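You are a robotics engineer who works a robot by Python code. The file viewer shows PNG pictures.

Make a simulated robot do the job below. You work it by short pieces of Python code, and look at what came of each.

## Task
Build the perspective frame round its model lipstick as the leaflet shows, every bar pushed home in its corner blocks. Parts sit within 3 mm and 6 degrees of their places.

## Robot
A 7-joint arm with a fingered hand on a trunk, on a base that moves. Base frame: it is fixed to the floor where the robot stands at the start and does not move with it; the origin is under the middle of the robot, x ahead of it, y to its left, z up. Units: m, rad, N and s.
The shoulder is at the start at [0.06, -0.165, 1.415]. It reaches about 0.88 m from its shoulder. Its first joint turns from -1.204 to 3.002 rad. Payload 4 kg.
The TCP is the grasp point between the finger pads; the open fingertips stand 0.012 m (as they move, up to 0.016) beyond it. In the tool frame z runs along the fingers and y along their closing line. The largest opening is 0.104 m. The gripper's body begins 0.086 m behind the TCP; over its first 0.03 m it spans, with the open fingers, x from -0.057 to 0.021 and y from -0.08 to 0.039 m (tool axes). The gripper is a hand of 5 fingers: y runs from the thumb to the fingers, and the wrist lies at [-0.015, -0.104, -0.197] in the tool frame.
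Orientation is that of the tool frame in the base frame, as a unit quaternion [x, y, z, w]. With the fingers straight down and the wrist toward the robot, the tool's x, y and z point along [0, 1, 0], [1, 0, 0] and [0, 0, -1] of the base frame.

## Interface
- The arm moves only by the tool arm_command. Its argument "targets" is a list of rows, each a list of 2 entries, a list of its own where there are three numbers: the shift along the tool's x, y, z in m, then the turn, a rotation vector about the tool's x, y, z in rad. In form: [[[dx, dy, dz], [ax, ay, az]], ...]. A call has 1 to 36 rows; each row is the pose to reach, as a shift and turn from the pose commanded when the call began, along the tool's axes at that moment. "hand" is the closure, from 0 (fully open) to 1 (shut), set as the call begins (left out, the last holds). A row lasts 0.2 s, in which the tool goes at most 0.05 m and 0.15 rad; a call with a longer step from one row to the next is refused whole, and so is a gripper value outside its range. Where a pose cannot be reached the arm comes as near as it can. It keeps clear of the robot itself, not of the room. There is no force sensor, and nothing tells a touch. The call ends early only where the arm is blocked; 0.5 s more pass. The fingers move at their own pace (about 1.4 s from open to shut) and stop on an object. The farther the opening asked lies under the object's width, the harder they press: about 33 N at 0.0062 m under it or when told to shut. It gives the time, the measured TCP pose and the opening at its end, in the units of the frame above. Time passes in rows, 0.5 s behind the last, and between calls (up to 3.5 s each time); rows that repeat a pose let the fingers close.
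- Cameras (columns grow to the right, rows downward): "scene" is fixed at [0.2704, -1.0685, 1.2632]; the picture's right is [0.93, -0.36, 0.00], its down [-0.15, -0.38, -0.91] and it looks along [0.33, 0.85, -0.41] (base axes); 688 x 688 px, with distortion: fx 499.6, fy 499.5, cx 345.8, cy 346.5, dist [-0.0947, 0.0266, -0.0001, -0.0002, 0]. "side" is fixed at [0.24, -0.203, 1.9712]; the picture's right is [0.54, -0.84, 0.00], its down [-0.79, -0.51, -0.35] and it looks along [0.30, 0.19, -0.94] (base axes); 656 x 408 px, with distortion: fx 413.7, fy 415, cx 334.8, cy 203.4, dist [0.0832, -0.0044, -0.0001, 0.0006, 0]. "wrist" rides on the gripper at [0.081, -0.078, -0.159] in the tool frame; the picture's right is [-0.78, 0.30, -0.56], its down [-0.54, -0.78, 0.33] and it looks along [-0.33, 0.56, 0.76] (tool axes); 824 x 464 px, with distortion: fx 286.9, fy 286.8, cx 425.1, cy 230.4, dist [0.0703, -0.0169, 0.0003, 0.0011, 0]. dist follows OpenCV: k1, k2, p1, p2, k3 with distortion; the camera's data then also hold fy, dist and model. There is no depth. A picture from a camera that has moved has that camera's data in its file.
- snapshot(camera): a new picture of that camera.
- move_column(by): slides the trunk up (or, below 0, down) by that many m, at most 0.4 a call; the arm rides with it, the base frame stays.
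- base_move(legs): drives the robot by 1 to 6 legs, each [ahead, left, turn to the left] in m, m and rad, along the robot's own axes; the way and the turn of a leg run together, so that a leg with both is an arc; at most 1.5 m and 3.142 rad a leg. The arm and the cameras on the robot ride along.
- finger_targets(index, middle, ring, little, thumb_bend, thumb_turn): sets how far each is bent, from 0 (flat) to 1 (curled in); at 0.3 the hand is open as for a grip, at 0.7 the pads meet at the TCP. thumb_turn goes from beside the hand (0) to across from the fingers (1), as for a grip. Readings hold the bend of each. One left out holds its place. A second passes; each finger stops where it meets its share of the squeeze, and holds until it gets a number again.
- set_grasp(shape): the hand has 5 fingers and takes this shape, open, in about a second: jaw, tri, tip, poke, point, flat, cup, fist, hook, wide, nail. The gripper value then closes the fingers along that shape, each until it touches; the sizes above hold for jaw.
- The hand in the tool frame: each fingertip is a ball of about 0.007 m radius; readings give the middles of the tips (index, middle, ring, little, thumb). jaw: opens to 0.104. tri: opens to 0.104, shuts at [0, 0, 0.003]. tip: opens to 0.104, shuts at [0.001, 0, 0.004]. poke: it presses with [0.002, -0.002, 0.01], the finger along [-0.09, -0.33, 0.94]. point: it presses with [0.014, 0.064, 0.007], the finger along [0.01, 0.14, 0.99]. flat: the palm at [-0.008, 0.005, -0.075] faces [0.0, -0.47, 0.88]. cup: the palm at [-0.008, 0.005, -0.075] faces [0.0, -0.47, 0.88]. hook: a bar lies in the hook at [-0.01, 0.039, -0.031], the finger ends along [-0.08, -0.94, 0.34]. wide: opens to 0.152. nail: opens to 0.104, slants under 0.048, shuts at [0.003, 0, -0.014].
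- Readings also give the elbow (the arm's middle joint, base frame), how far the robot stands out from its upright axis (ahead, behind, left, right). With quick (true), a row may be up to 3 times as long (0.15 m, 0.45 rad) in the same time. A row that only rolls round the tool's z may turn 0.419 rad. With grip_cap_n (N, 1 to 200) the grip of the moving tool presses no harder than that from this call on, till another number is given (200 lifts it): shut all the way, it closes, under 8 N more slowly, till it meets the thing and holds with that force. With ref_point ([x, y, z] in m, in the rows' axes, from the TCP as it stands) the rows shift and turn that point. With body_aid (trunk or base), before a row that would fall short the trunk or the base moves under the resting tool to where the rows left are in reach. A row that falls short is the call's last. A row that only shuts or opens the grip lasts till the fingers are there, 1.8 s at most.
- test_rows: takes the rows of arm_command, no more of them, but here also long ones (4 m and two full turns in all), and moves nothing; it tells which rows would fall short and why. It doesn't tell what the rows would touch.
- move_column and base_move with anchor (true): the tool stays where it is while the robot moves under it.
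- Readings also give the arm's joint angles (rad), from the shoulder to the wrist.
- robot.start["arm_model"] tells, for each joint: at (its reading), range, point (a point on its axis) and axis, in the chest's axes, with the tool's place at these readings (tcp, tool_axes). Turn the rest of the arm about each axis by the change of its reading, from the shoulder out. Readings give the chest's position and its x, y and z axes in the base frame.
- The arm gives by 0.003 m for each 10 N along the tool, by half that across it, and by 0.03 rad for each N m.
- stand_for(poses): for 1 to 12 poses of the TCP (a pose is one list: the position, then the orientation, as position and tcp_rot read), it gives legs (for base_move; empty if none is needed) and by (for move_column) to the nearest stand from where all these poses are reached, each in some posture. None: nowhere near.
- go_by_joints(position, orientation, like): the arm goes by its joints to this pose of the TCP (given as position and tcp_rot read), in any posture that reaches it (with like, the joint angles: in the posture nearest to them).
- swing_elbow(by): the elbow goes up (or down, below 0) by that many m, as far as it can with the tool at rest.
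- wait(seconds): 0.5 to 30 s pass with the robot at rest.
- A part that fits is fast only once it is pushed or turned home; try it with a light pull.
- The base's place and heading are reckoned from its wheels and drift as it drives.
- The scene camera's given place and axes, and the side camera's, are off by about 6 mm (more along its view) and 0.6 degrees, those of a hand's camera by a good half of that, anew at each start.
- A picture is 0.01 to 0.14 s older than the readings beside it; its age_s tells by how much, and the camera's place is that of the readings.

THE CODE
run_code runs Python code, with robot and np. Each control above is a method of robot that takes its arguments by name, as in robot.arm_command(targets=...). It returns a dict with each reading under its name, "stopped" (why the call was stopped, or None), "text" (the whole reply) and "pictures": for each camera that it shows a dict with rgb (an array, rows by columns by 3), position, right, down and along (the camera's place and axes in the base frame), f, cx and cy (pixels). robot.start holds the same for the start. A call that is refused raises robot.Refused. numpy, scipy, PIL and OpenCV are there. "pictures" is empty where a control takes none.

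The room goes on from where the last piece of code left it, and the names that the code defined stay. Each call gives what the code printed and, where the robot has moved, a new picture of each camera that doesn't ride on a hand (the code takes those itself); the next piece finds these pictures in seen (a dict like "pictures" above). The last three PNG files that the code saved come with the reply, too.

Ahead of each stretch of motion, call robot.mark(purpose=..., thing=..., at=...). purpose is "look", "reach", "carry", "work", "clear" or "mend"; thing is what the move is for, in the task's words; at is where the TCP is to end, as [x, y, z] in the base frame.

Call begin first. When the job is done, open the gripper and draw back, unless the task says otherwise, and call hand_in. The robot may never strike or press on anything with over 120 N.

Request:
begin()

```text
The code runs in /workdir/runs/start0.
t: 0.0
position: [0.2045, 0.2366, 0.9615]
tcp_rot: [0.707, 0.707, 0.0, 0.0]
gripper_width: 0.1035
shape: jaw
bend: [0.3, 0.3, 0.3, 0.3, 0.3, 0.97]
fingertips: [[0.0064, 0.0586, 0.0026], [-0.0116, 0.059, 0.0049], [-0.0282, 0.0588, -0.0003], [-0.0425, 0.0567, -0.0195], [0.0001, -0.0598, 0.0015]]
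joint angles: [-0.18, -0.202, -1.318, 1.702, -0.841, -1.606, 1.154]
elbow: [0.0066, -0.0754, 1.0899]
trunk travel left (down, up): [-0.91, 0.0]
robot x, y, heading: [-0.0026, 0.0018, -0.007]
stands out: [0.281, 0.24, 0.27, 0.24]
chest position: [0.0005, 0.0002, 1.4152]
chest axes: [[1.0, 0.0, -0.0001], [0.0, 1.0, 0.0], [0.0001, 0.0, 1.0]]
at 0 s; pictures: scene, side
```

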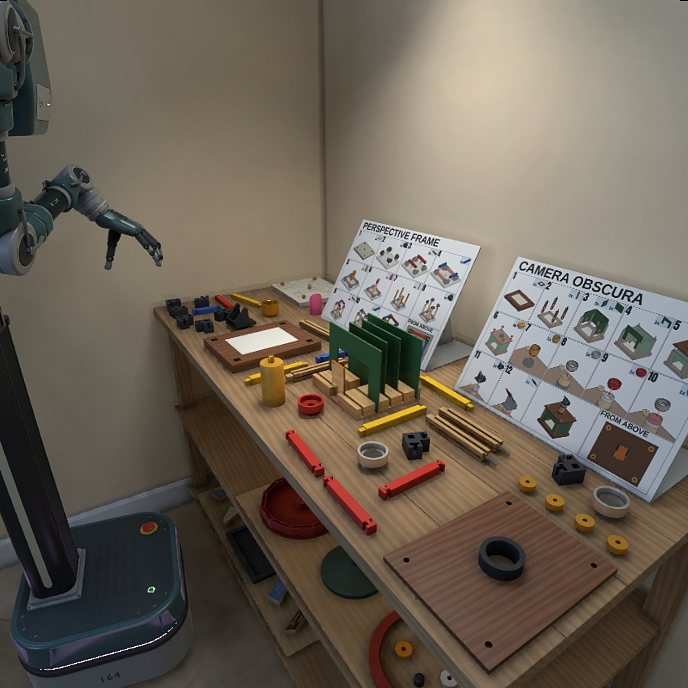

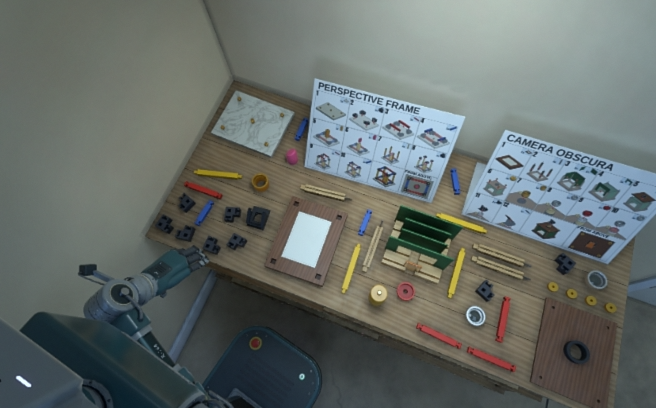

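```python
from PIL import Image
import cv2, json
print(robot.start.keys())
print(robot.start['arm_model'])
def save(p,name,crop=None,s=1):
    im=Image.fromarray(np.asarray(p['rgb'] if isinstance(p,dict) else p).astype('uint8'))
    if crop: im=im.crop(crop)
    if s!=1: im=im.resize((int(im.width*s),int(im.height*s)),Image.BICUBIC)
    im.save(name)
P=robot.start['pictures']
for k,v in P.items(): print(k,{a:b for a,b in v.items() if a!='rgb'})
w=robot.snapshot(camera='wrist')
print(w.keys()); print({a:b for a,b in w['pictures']['wrist'].items() if a!='rgb'})
save(w['pictures']['wrist'],'w.png',s=1.5)
save(P['scene'],'a.png',(310,205,490,385),6)
save(P['side'],'b.png',(135,65,475,315),4)
```

```text
dict_keys(['stopped', 'text', 't', 'position', 'tcp_rot', 'gripper_width', 'shape', 'bend', 'fingertips', 'joint angles', 'elbow', 'trunk travel left (down, up)', 'robot x, y, heading', 'stands out', 'chest position', 'chest axes', 'pictures', 'arm_model'])
{'at': [-0.17907, -0.20228, -1.31737, 1.70187, -0.8416, -1.60623, 1.15401], 'range': [[-1.15192, 2.96706], [-0.40143, 2.56563], [-2.56563, 2.56563], [0.03491, 2.51327], [-2.86234, 2.86234], [-2.00713, 2.00713], [-3.00197, 3.00197]], 'point': [[0.0598, -0.0951, -0.0001], [0.0598, -0.1651, -0.0001], [0.0421, -0.1446, -0.0984], [0.0062, -0.0778, -0.3249], [0.0344, 0.0222, -0.3158], [0.1, 0.2211, -0.2568], [0.1331, 0.2211, -0.3007]], 'axis': [[0.0, -1.0, 0.0], [-0.984, 0.0, 0.178], [-0.1744, 0.2009, -0.964], [0.9436, -0.2456, -0.2219], [0.3017, 0.9139, 0.2715], [0.7302, -0.4046, 0.5505], [0.6019, -0.0002, -0.7986]], 'slides': [False, False, False, False, False, False, False], 'tcp': [0.2045, 0.2361, -0.454], 'tool_axes': [[-0.0001, 1.0, -0.0003], [1.0, 0.0001, 0.0001], [0.0001, -0.0003, -1.0]]}
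scene {'position': array([ 0.2704, -1.0685,  1.2632]), 'right': array([ 0.933 , -0.3599,  0.    ]), 'down': array([-0.1472, -0.3817, -0.9125]), 'along': array([ 0.3284,  0.8514, -0.4091]), 'f': 499.6, 'cx': 345.8, 'cy': 346.5, 'fy': 499.5, 'dist': array([-0.0947,  0.0266, -0.0001, -0.0002,  0.    ]), 'model': 'radial', 'age_s': 0.019}
wrist {'position': array([0.1265, 0.3173, 1.1198]), 'right': array([ 0.2956, -0.776 ,  0.5572]), 'down': array([-0.7772, -0.5345, -0.3319]), 'along': array([ 0.5554, -0.3351, -0.7611]), 'f': 286.9, 'cx': 425.1, 'cy': 230.4, 'fy': 286.8, 'dist': array([ 0.0703, -0.0169,  0.0003,  0.0011,  0.    ]), 'model': 'radial', 'age_s': 0.04}
side {'position': array([ 0.24  , -0.203 ,  1.9712]), 'right': array([ 0.5408, -0.8411,  0.    ]), 'down': array([-0.7871, -0.506 , -0.3528]), 'along': array([ 0.2968,  0.1908, -0.9357]), 'f': 413.7, 'cx': 334.8, 'cy': 203.4, 'fy': 415.0, 'dist': array([ 0.0832, -0.0044, -0.0001,  0.0006,  0.    ]), 'model': 'radial', 'age_s': 0.019}
dict_keys(['stopped', 'text', 'taken', 'pictures'])
{'position': array([0.1265, 0.3173, 1.1198]), 'right': array([ 0.2956, -0.776 ,  0.5572]), 'down': array([-0.7772, -0.5345, -0.3319]), 'along': array([ 0.5554, -0.3351, -0.7611]), 'f': 286.9, 'cx': 425.1, 'cy': 230.4, 'fy': 286.8, 'dist': array([ 0.0703, -0.0169,  0.0003,  0.0011,  0.    ]), 'model': 'radial', 'age_s': 0.04}
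at 0 s; pictures: w.png, a.png, b.png
```

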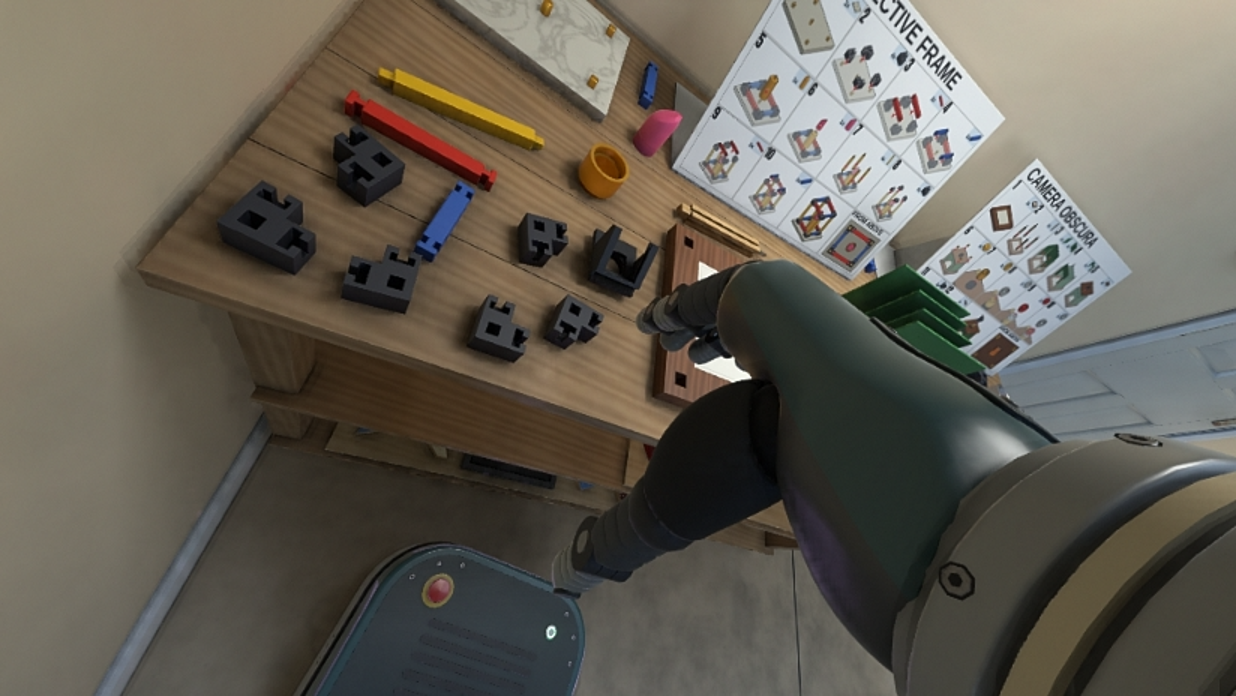

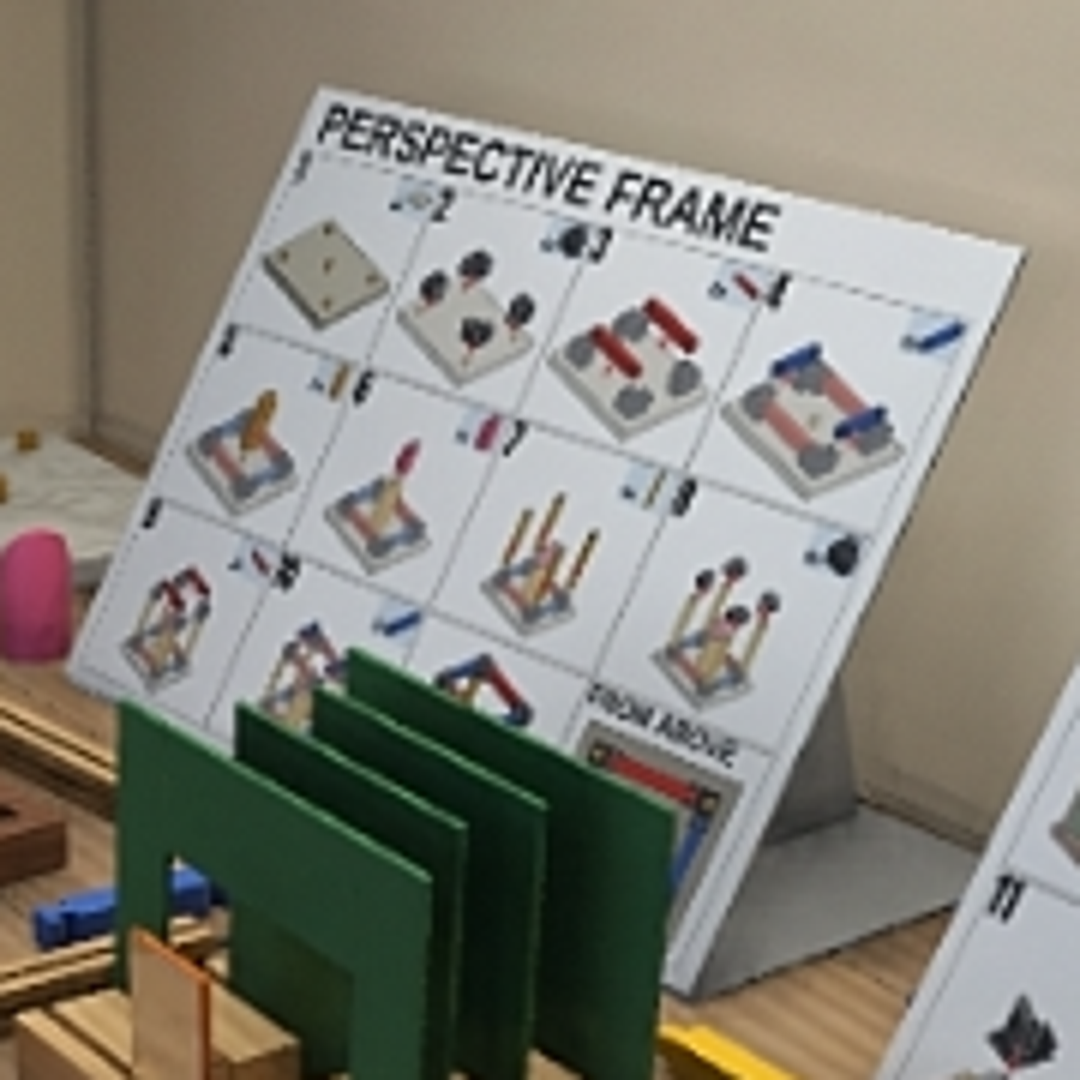

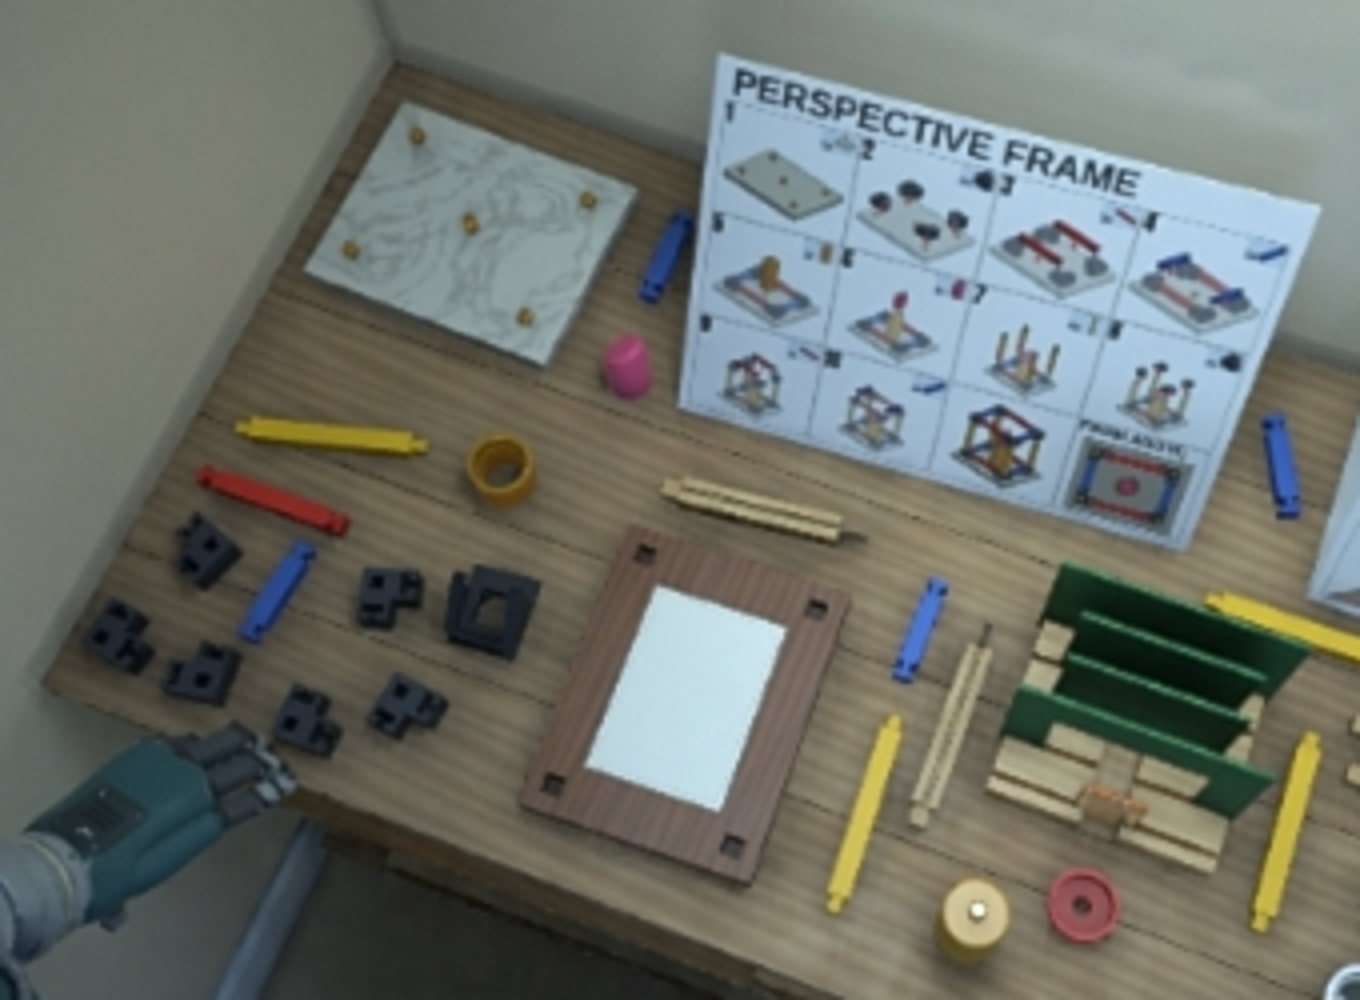

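```python
from scipy.spatial.transform import Rotation as Rot
np.set_printoptions(precision=4,suppress=True,linewidth=160)
def camK(p): return np.array([[p['f'],0,p['cx']],[0,p['fy'],p['cy']],[0,0,1.]])
def camR(p):
    R=np.array([p['right'],p['down'],p['along']],float).T
    u,s,vt=np.linalg.svd(R); return u@vt
def ray(p,uv):
    uv=np.array(uv,float).reshape(-1,1,2)
    n=cv2.undistortPointsIter(uv,camK(p),np.array(p['dist']),None,None,(3,50,1e-9)).reshape(-1,2)
    d=np.c_[n,np.ones(len(n))]@camR(p).T
    return d/np.linalg.norm(d,axis=1)[:,None]
def onz(p,uv,z):
    d=ray(p,uv); o=np.array(p['position'])
    r=o+d*((z-o[2])/d[:,2])[:,None]
    return r[0] if np.ndim(uv)==1 else r
def proj(p,X):
    X1=np.atleast_2d(X); c=(X1-np.array(p['position']))@camR(p)
    r=cv2.projectPoints(c.reshape(-1,1,3),np.zeros(3),np.zeros(3),camK(p),np.array(p['dist']))[0].reshape(-1,2)
    return r[0] if np.ndim(X)==1 else r
def tri(obs):
    A=np.zeros((3,3));b=np.zeros(3)
    for p,uv in obs:
        d=ray(p,uv)[0];M=np.eye(3)-np.outer(d,d);A+=M;b+=M@np.array(p['position'])
    X=np.linalg.solve(A,b)
    return X,[np.round(proj(p,X)-np.array(uv),1) for p,uv in obs]
W0=w['pictures']['wrist']; S0=P['scene']; D0=P['side']
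def zoom(p,name,crop,s,grid=10):
    from PIL import ImageDraw
    im=Image.fromarray(np.asarray(p['rgb'] if isinstance(p,dict) else p).astype('uint8')).crop(crop)
    im=im.resize((int(im.width*s),int(im.height*s)),Image.BICUBIC)
    if grid:
        d=ImageDraw.Draw(im)
        for x in range((crop[0]//grid+1)*grid,crop[2],grid):
            X=(x-crop[0]+.5)*s; d.line([(X,0),(X,6)],fill=(255,255,0)); d.text((X+2,6),str(x),fill=(255,255,0))
        for y in range((crop[1]//grid+1)*grid,crop[3],grid):
            Y=(y-crop[1]+.5)*s; d.line([(0,Y),(6,Y)],fill=(255,255,0)); d.text((8,Y-5),str(y),fill=(255,255,0))
    im.save(name); return im
zoom(S0,'a.png',(140,260,400,440),5,20)
zoom(S0,'b.png',(260,340,688,600),3,20)
zoom(S0,'c.png',(450,240,688,510),4,20)
```

```text
at 0 s; pictures: a.png, b.png, c.png
```

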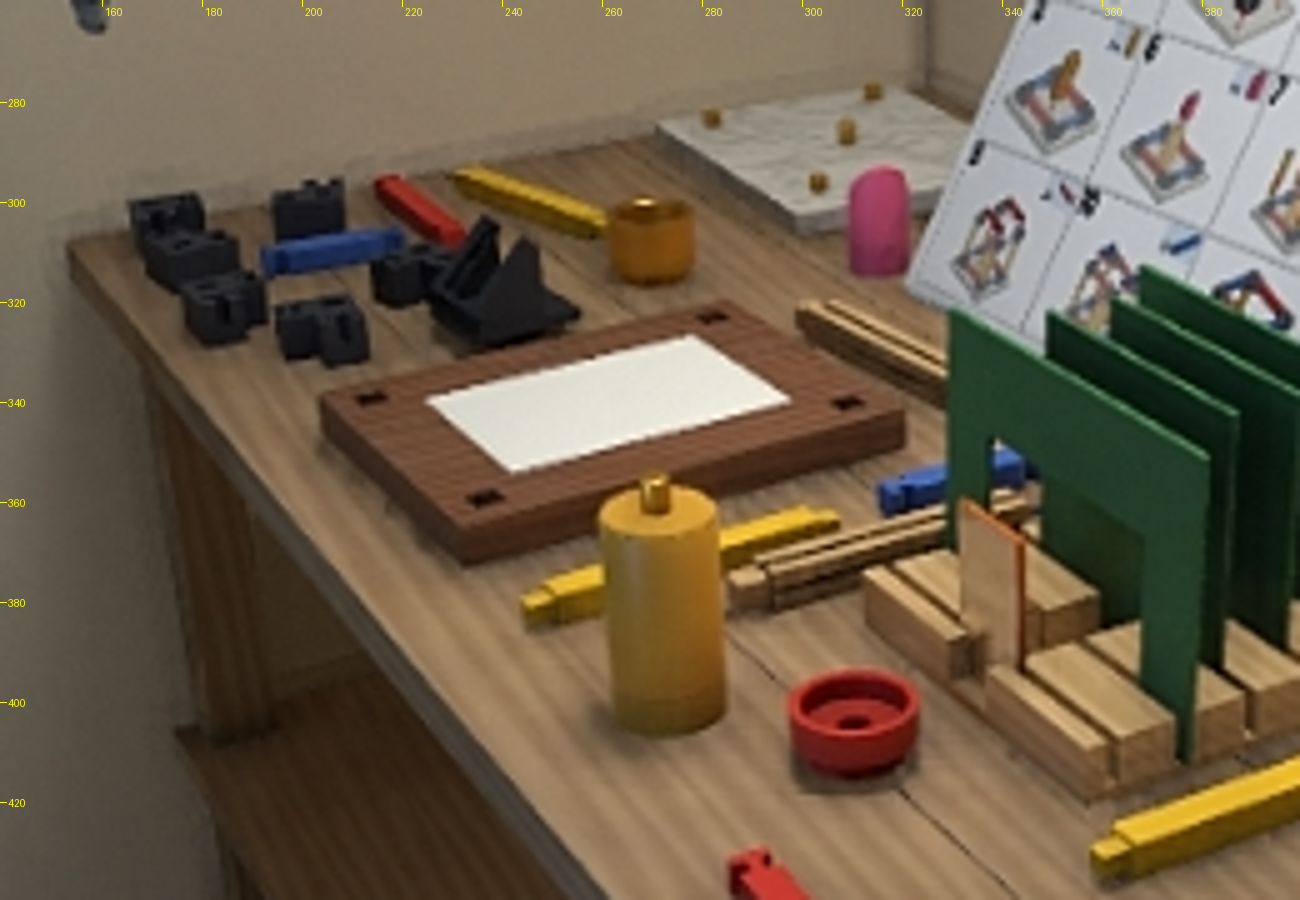

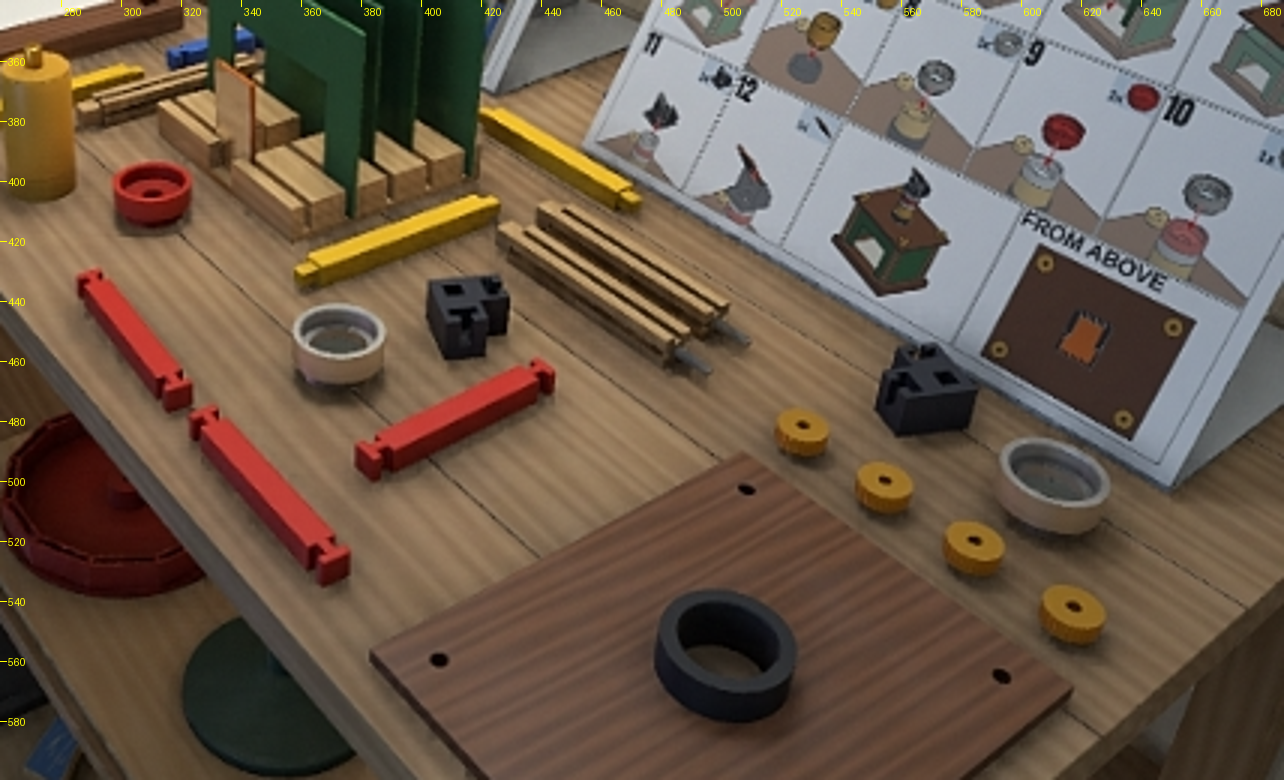

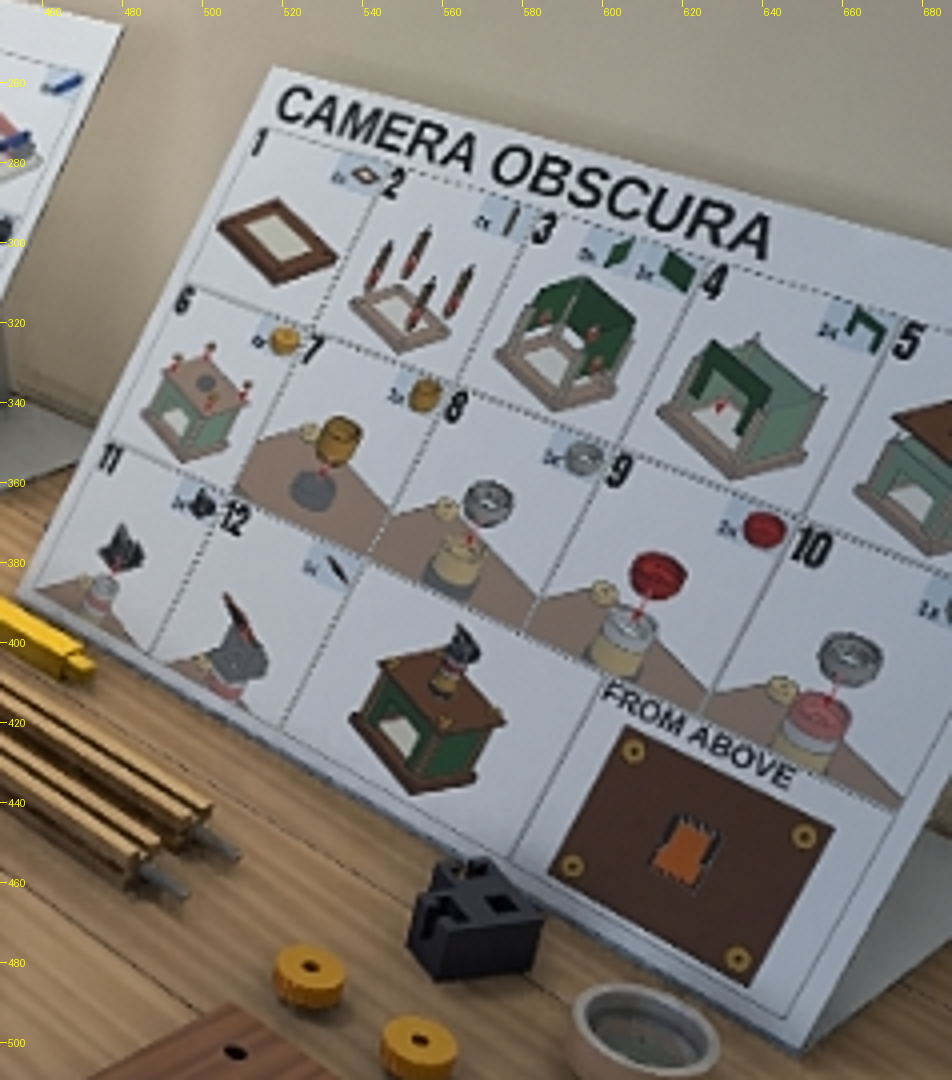

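```python
zoom(D0,'a.png',(140,75,360,295),5,10)
zoom(D0,'b.png',(330,155,656,408),4,20)
zoom(W0,'c.png',(80,0,480,290),3.4,20)
```

```text
at 0 s; pictures: a.png, b.png, c.png
```

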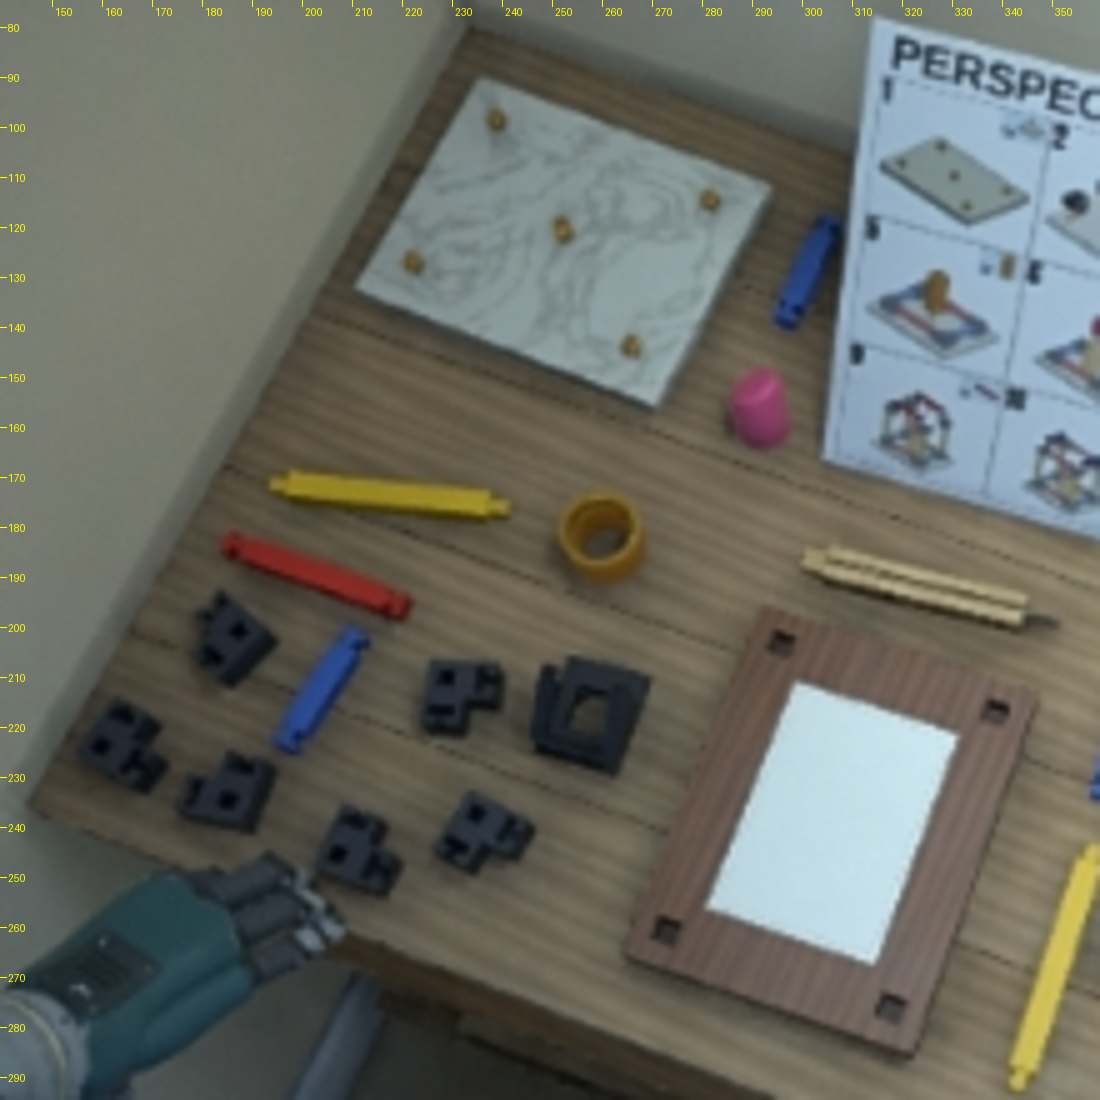

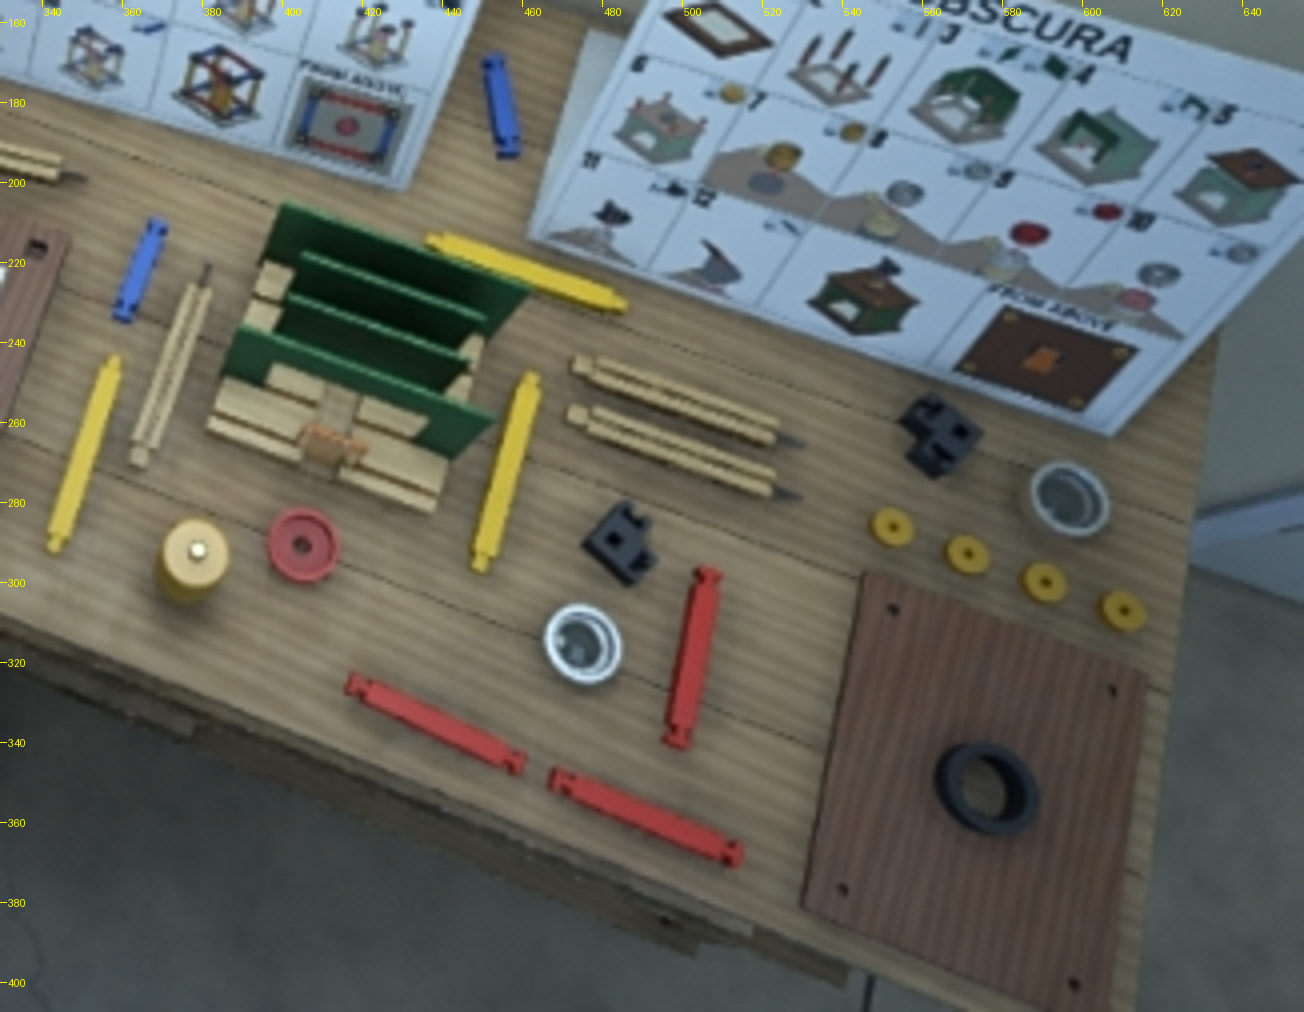

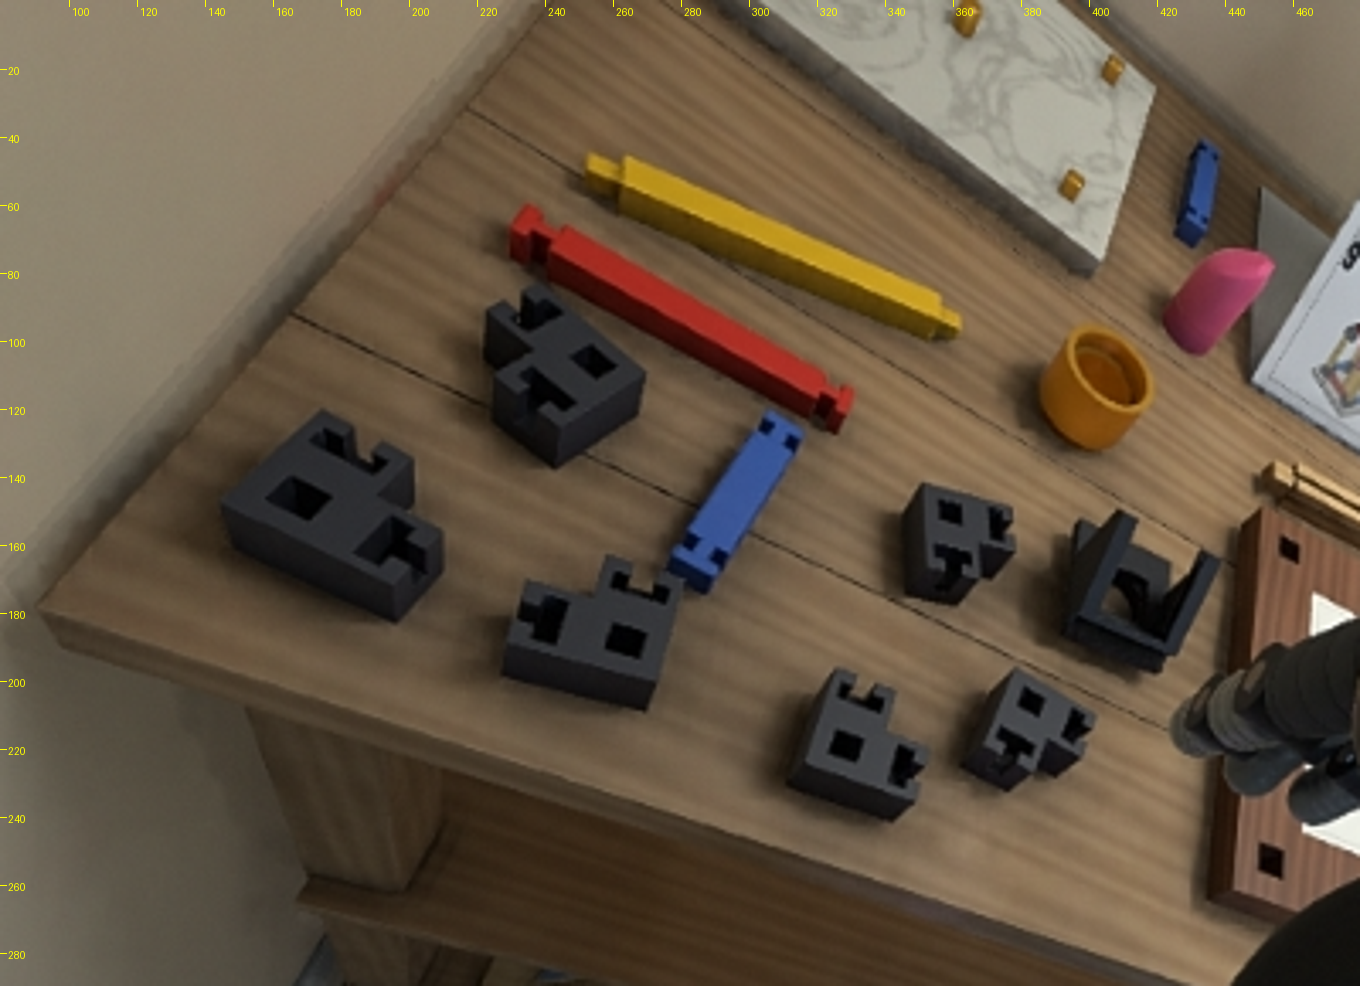

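```python
def zz(c,s): return lambda X,Y:(c[0]+X/s-.5,c[1]+Y/s-.5)
d1=zz((140,75),5); d2=zz((330,155),4); s1=zz((140,260),5); s2=zz((260,340),3); w1=zz((80,0),3.4)
C0={'tabFL':[(D0,d1(28,803)),(S0,s1(68,243)),(W0,w1(38,606))],
'plFR':[(D0,d1(659,405)),(S0,s1(797,218)),(W0,w1(1103,262))],
'plBR':[(D0,d1(773,186)),(W0,w1(1157,91))],
'plFL':[(D0,d1(355,288)),(S0,s1(657,122))],
'plBL':[(D0,d1(480,78)),(S0,s1(900,87))],
'hFL':[(D0,d1(666,930)),(S0,s1(371,398)),(W0,w1(1271,860))],
'hBL':[(D0,d1(781,641)),(S0,s1(713,317)),(W0,w1(1290,549))],
'hBR':[(D0,d1(996,710)),(S0,s1(848,403))],
'hFR':[(D0,d1(891,1006)),(S0,s1(485,497))],
'r1':[(D0,d2(893,609)),(S0,s2(747,489))],
'r2':[(D0,d2(1112,691)),(S0,s2(1001,676))],
'r3':[(D0,d2(842,889)),(S0,s2(439,660))],
'r4':[(D0,d2(1074,984)),(S0,(488,644))],
'pegFR':[(D0,d1(631,346)),(S0,s1(818,183)),(W0,w1(1072,186))],
'pegBR':[(D0,d1(710,200)),(W0,w1(1113,70))],
'pegC':[(D0,d1(562,229)),(S0,s1(847,131)),(W0,w1(966,18))],
'pegFL':[(D0,d1(414,262)),(S0,s1(712,117))],
'pegBL':[(D0,d1(497,120)),(S0,s1(873,92))],
'casetop':[(D0,d2(198,550)),(S0,s1(655,479))],
'b1':[(D0,d1(105,745)),(W0,w1(299,498))],
'b2':[(D0,d1(228,799)),(W0,w1(626,641))],
'b3':[(D0,d1(239,631)),(W0,w1(594,361))],
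'b4':[(D0,d1(341,852)),(W0,w1(846,746))],
'b5':[(D0,d1(470,811)),(W0,w1(1031,701))],
'b6':[(D0,d1(444,677)),(W0,w1(951,513))],
'b7':[(D0,d2(614,539)),(S0,s2(453,290))],
'b8':[(D0,d2(961,431)),(S0,s2(946,378))],
}
for k,o in C0.items(): print(k,*tri(o))
```

```text
tabFL [0.2309 0.4824 0.7486] [array([-2.6, -1.3]), array([-0.4,  0.6]), array([11.5,  3.7])]
plFR [0.6522 0.313  0.7667] [array([-1.5, -1.7]), array([0.2, 0.2]), array([1.5, 3.8])]
plBR [0.828  0.3435 0.7666] [array([-1.2, -1.5]), array([1. , 3.5])]
plFL [0.6117 0.5187 0.7728] [array([ 0.5, -0.6]), array([-0.7,  0.2])]
plBL [0.791  0.552  0.7678] [array([ 1. , -1.1]), array([-1.4,  0.5])]
hFL [0.3721 0.1013 0.7757] [array([-0.9, -1. ]), array([0.4, 0.7]), array([1.3, 1.6])]
hBL [0.558  0.148  0.7758] [array([-0.8, -1.3]), array([0.1, 0.4]), array([0.9, 1.9])]
hBR [0.5891 0.0071 0.7789] [array([ 0.1, -0.1]), array([-0.1,  0. ])]
hFR [ 0.4044 -0.0387  0.7803] [array([-0.,  0.]), array([ 0., -0.])]
r1 [ 0.693  -0.6326  0.7635] [array([-0.1,  0. ]), array([ 0.1, -0. ])]
r2 [ 0.721  -0.7702  0.7637] [array([-0.2,  0.1]), array([ 0.4, -0.1])]
r3 [ 0.5059 -0.6706  0.7636] [array([-0.2,  0.2]), array([ 0.4, -0.2])]
r4 [ 0.5345 -0.8082  0.7638] [array([-0.3,  0.2]), array([ 0.8, -0.3])]
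pegFR [0.675  0.3489 0.7744] [array([-1.1, -1.7]), array([-0.3,  0.3]), array([1.5, 3.2])]
pegBR [0.7921 0.3692 0.7745] [array([-1.2, -1.5]), array([1.1, 3.6])]
pegC [0.7206 0.4386 0.7758] [array([-1.3, -1.8]), array([-0.5,  0.6]), array([2.3, 3.5])]
pegFL [0.6447 0.4947 0.7796] [array([ 0.3, -0.3]), array([-0.4,  0.1])]
pegBL [0.7629 0.5162 0.7779] [array([ 0.4, -0.5]), array([-0.6,  0.2])]
casetop [ 0.4466 -0.2098  0.857 ] [array([ 0.1, -0.1]), array([-0.2,  0.1])]
b1 [0.2856 0.4607 0.7616] [array([-1.7, -1.9]), array([5.8, 6.8])]
b2 [0.2993 0.3729 0.7632] [array([-0.6, -1.5]), array([1.6, 4.1])]
b3 [0.3842 0.435  0.7732] [array([-1.6, -1.8]), array([3.8, 5.8])]
b4 [0.3096 0.2943 0.7625] [array([-0.2, -1.2]), array([0.5, 2.8])]
b5 [0.3692 0.2411 0.7739] [array([-0.2, -1.1]), array([0.4, 2.3])]
b6 [0.4285 0.3089 0.7731] [array([-0.7, -1.5]), array([1.1, 3.4])]
b7 [ 0.6262 -0.4503  0.7812] [array([-0.,  0.]), array([ 0.1, -0. ])]
b8 [ 0.8287 -0.6189  0.7807] [array([-0.1,  0. ]), array([ 0.1, -0. ])]
at 0 s; pictures: none, as the robot has not moved
```

```python
# leaflet corners
LT=tri([(D0,(314,78)),(S0,(363,219.3))]); RT=tri([(D0,(464.5,116)),(S0,(480.5,245.5))]); LB=tri([(D0,(304,166)),(S0,(320.5,317)),(W0,(447.5,111.5))]); RB=tri([(D0,(431,201.5)),(S0,(425,370.5))])
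print(LT,RT,LB,RB,sep='\n')
def rect(p,o,ax,ay,W,H):
    g=np.stack(np.meshgrid(np.linspace(0,1,W),np.linspace(0,1,H)),-1).reshape(-1,2)
    X=o+g[:,:1]*ax+g[:,1:]*ay
    uv=proj(p,X).reshape(H,W,2).astype('float32')
    return cv2.remap(np.asarray(p['rgb']),uv[...,0],uv[...,1],cv2.INTER_CUBIC)
ax=RT[0]-LT[0]; ay=LB[0]-LT[0]
save(rect(W0,LT[0],ax,ay,1200,900),'a.png'); save(rect(D0,LT[0],ax,ay,1200,900),'b.png'); save(rect(S0,LT[0],ax,ay,1200,900),'c.png')
```

```text
(array([0.8239, 0.2385, 1.0178]), [array([ 0.7, -0.7]), array([-0.8,  0.4])])
(array([ 0.9348, -0.1645,  1.0203]), [array([ 0.6, -0.5]), array([-0.8,  0.4])])
(array([0.6832, 0.2038, 0.7558]), [array([-0.7, -1.5]), array([-0.2,  0.3]), array([0.8, 2.2])])
(array([ 0.7926, -0.2051,  0.7589]), [array([ 0.1, -0.1]), array([-0.2,  0.1])])
at 0 s; pictures: a.png, b.png, c.png
```

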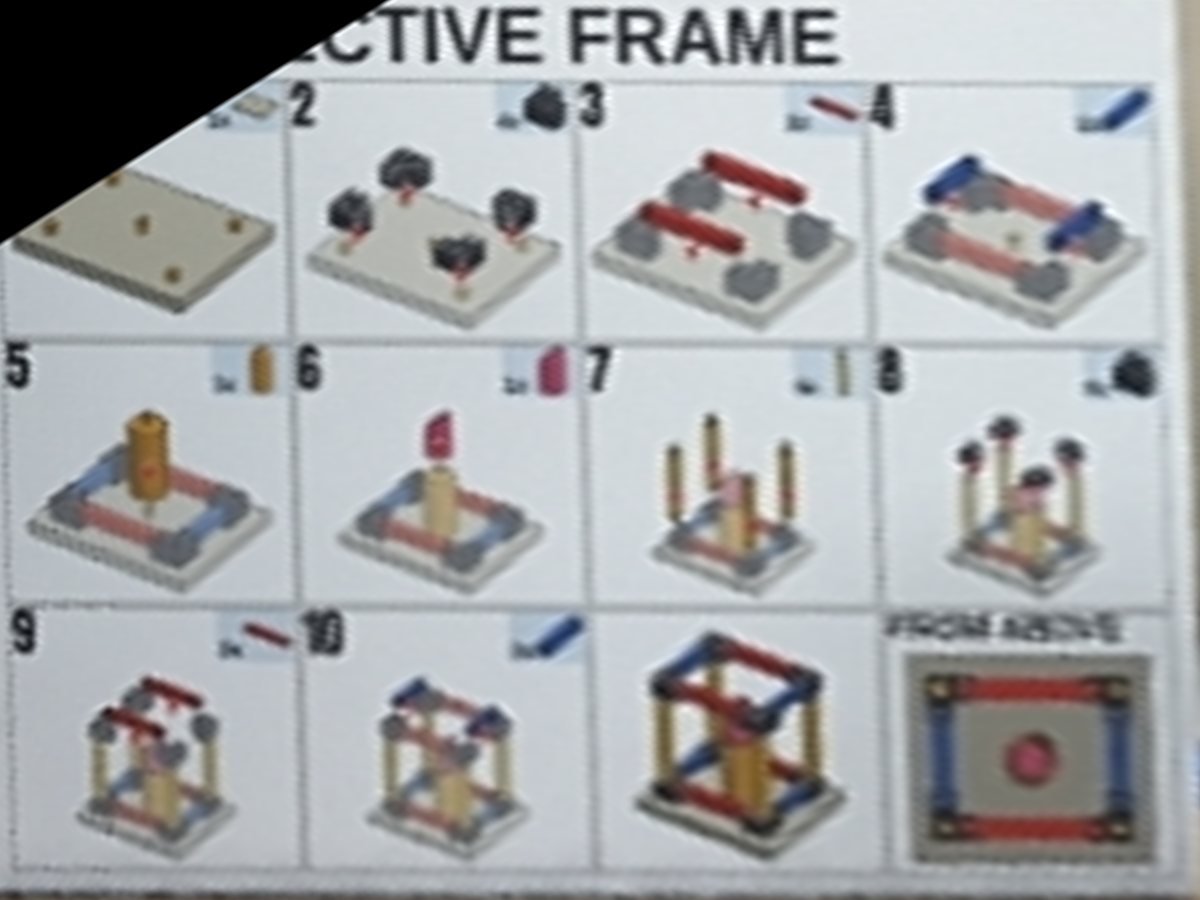

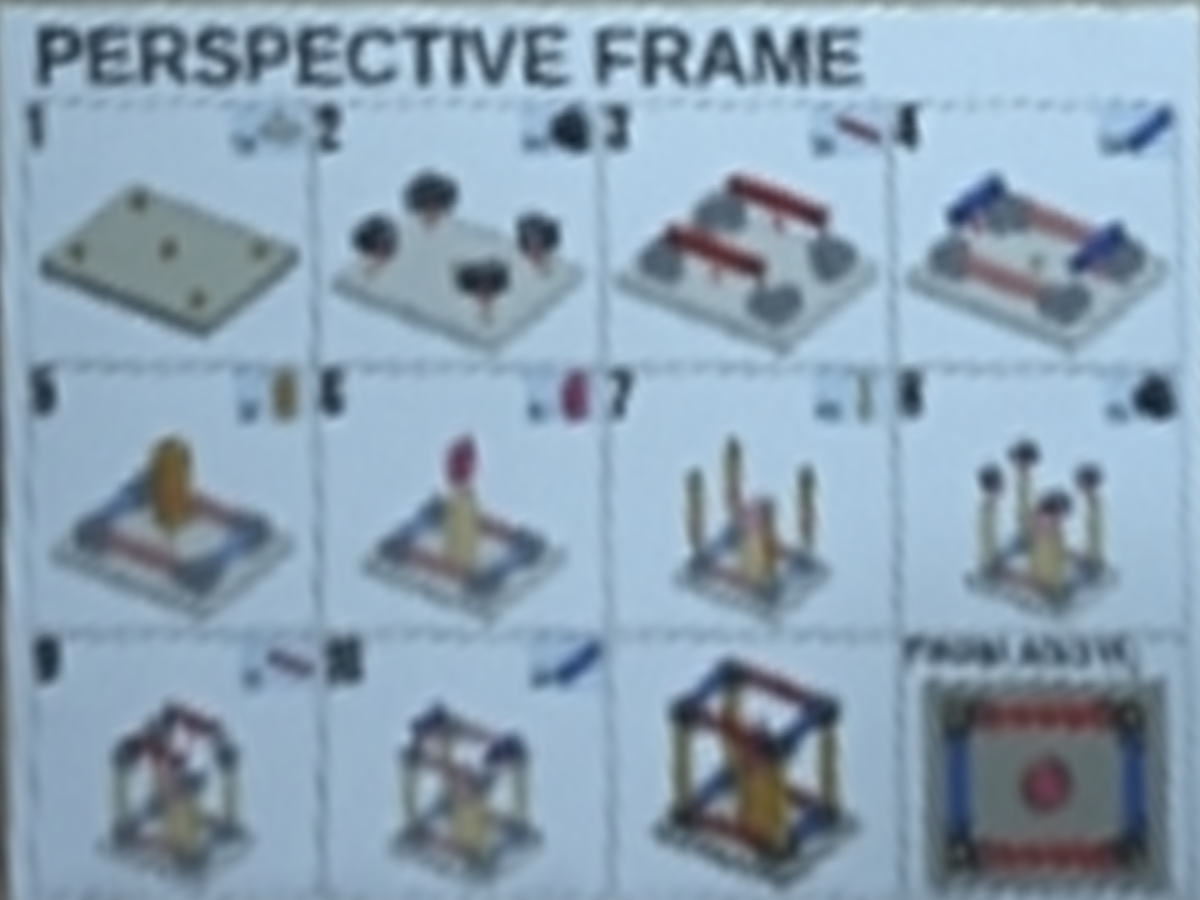

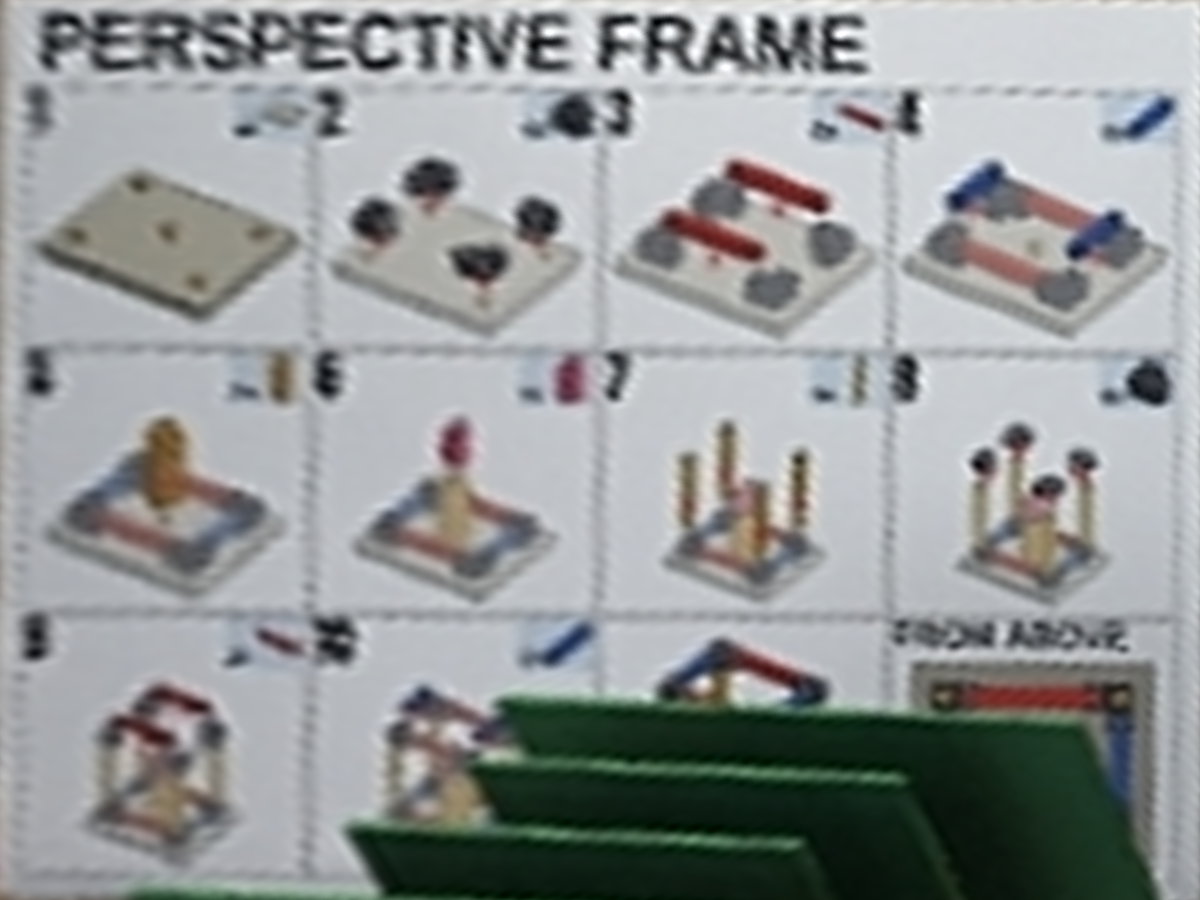

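```python
from scipy.optimize import least_squares
def adj(p,x):
    q=dict(p); R=Rot.from_rotvec(x[3:6]).as_matrix()@camR(p)
    q['position']=np.array(p['position'])+x[:3]; q['right'],q['down'],q['along']=R.T; return q
keys=[k for k in C0 if k not in('tabFL',) and not k.startswith('peg')]+['pegFR','pegBR','pegFL','pegBL']
groups=[['plFR','plBR','plFL','plBL'],['hFL','hBL','hBR','hFR'],['r1','r2','r3','r4'],['b%d'%i for i in range(1,9)],['pegFR','pegBR','pegFL','pegBL']]
X0=np.array([tri(C0[k])[0] for k in keys])
def res(x):
    cs={id(D0):adj(D0,x[:6]),id(S0):adj(S0,x[6:12]),id(W0):adj(W0,x[12:18])}
    X=x[18:].reshape(-1,3); r=[]
    for k,Xk in zip(keys,X):
        for p,uv in C0[k]: r+=list((proj(cs[id(p)],Xk)-uv)/0.4)
    for g in groups:
        z=X[[keys.index(k) for k in g],2]; r+=list((z-z.mean())/0.0003)
    r+=list(x[:3]/.006)+list(x[3:6]/.008)+list(x[6:9]/.006)+list(x[9:12]/.008)+list(x[12:15]/.003)+list(x[15:18]/.005)
    return np.array(r)
o=least_squares(res,np.r_[np.zeros(18),X0.ravel()],x_scale=.001)
print(o.cost,o.x[:18].reshape(3,6))
for k,X in zip(keys,o.x[18:].reshape(-1,3)): print(k,X)
print(np.round(o.fun[:110],1))
```

```text
18.231545158546698 [[ 0.0004 -0.002   0.0094  0.008   0.0036 -0.0004]
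 [-0.0004  0.0066 -0.0006  0.0017 -0.0016  0.0033]
 [ 0.     -0.0012 -0.0022  0.001  -0.0018 -0.0014]]
plFR [0.6479 0.3173 0.7719]
plBR [0.8242 0.3469 0.7718]
plFL [0.6107 0.5357 0.7719]
plBL [0.7892 0.5651 0.7718]
hFL [0.3684 0.1074 0.7803]
hBL [0.5534 0.1529 0.7804]
hBR [0.5868 0.0163 0.7804]
hFR [ 0.4016 -0.0293  0.7804]
r1 [ 0.6897 -0.6257  0.7666]
r2 [ 0.7174 -0.7628  0.7667]
r3 [ 0.5031 -0.6643  0.7666]
r4 [ 0.5316 -0.8013  0.7667]
casetop [ 0.4441 -0.2029  0.8586]
b1 [0.2789 0.4571 0.7839]
b2 [0.2924 0.3722 0.7839]
b3 [0.3796 0.4365 0.784 ]
b4 [0.3016 0.2969 0.7838]
b5 [0.3639 0.245  0.784 ]
b6 [0.4222 0.3119 0.7839]
b7 [ 0.6232 -0.4438  0.7839]
b8 [ 0.8249 -0.6117  0.7839]
pegFR [0.6702 0.3522 0.7796]
pegBR [0.7885 0.3724 0.7796]
pegFL [0.6437 0.5105 0.7796]
pegBL [0.762  0.5308 0.7796]
[-1.1 -0.2  1.2 -0.7 -0.2  0.9 -0.   0.3  0.1 -0.2  0.1 -0.5 -0.3  1.   1.8 -1.4 -2.3 -0.5 -0.3 -0.6  0.5 -0.6  0.   0.7 -0.   0.2  0.1 -0.2  0.  -0.1 -0.4
  0.4  0.4 -0.1 -0.4  0.1  0.3  0.5  0.3 -0.1 -0.1 -0.1 -0.2 -0.2  0.   0.2  0.6 -0.1 -0.2 -0.2  0.  -0.3 -0.1  0.2  0.2 -0.2 -0.2  0.1 -1.2  0.   0.3 -0.1
  0.2  0.3 -0.  -0.1  0.4 -0.4 -0.2  0.2 -1.5  0.3  0.6 -0.3  1.5  0.4 -0.8 -0.   0.4  0.3 -0.1 -0.1  0.1  0.2  0.  -0.2 -0.2  0.1  0.1 -0.   0.2  0.7  0.1
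  0.1  0.  -0.4  0.2  0.5  0.1 -0.4 -0.4  0.1  0.4  0.5  0.  -0.  -0.  -0.   0.1 -0.1]
at 0 s; pictures: none, as the robot has not moved
```

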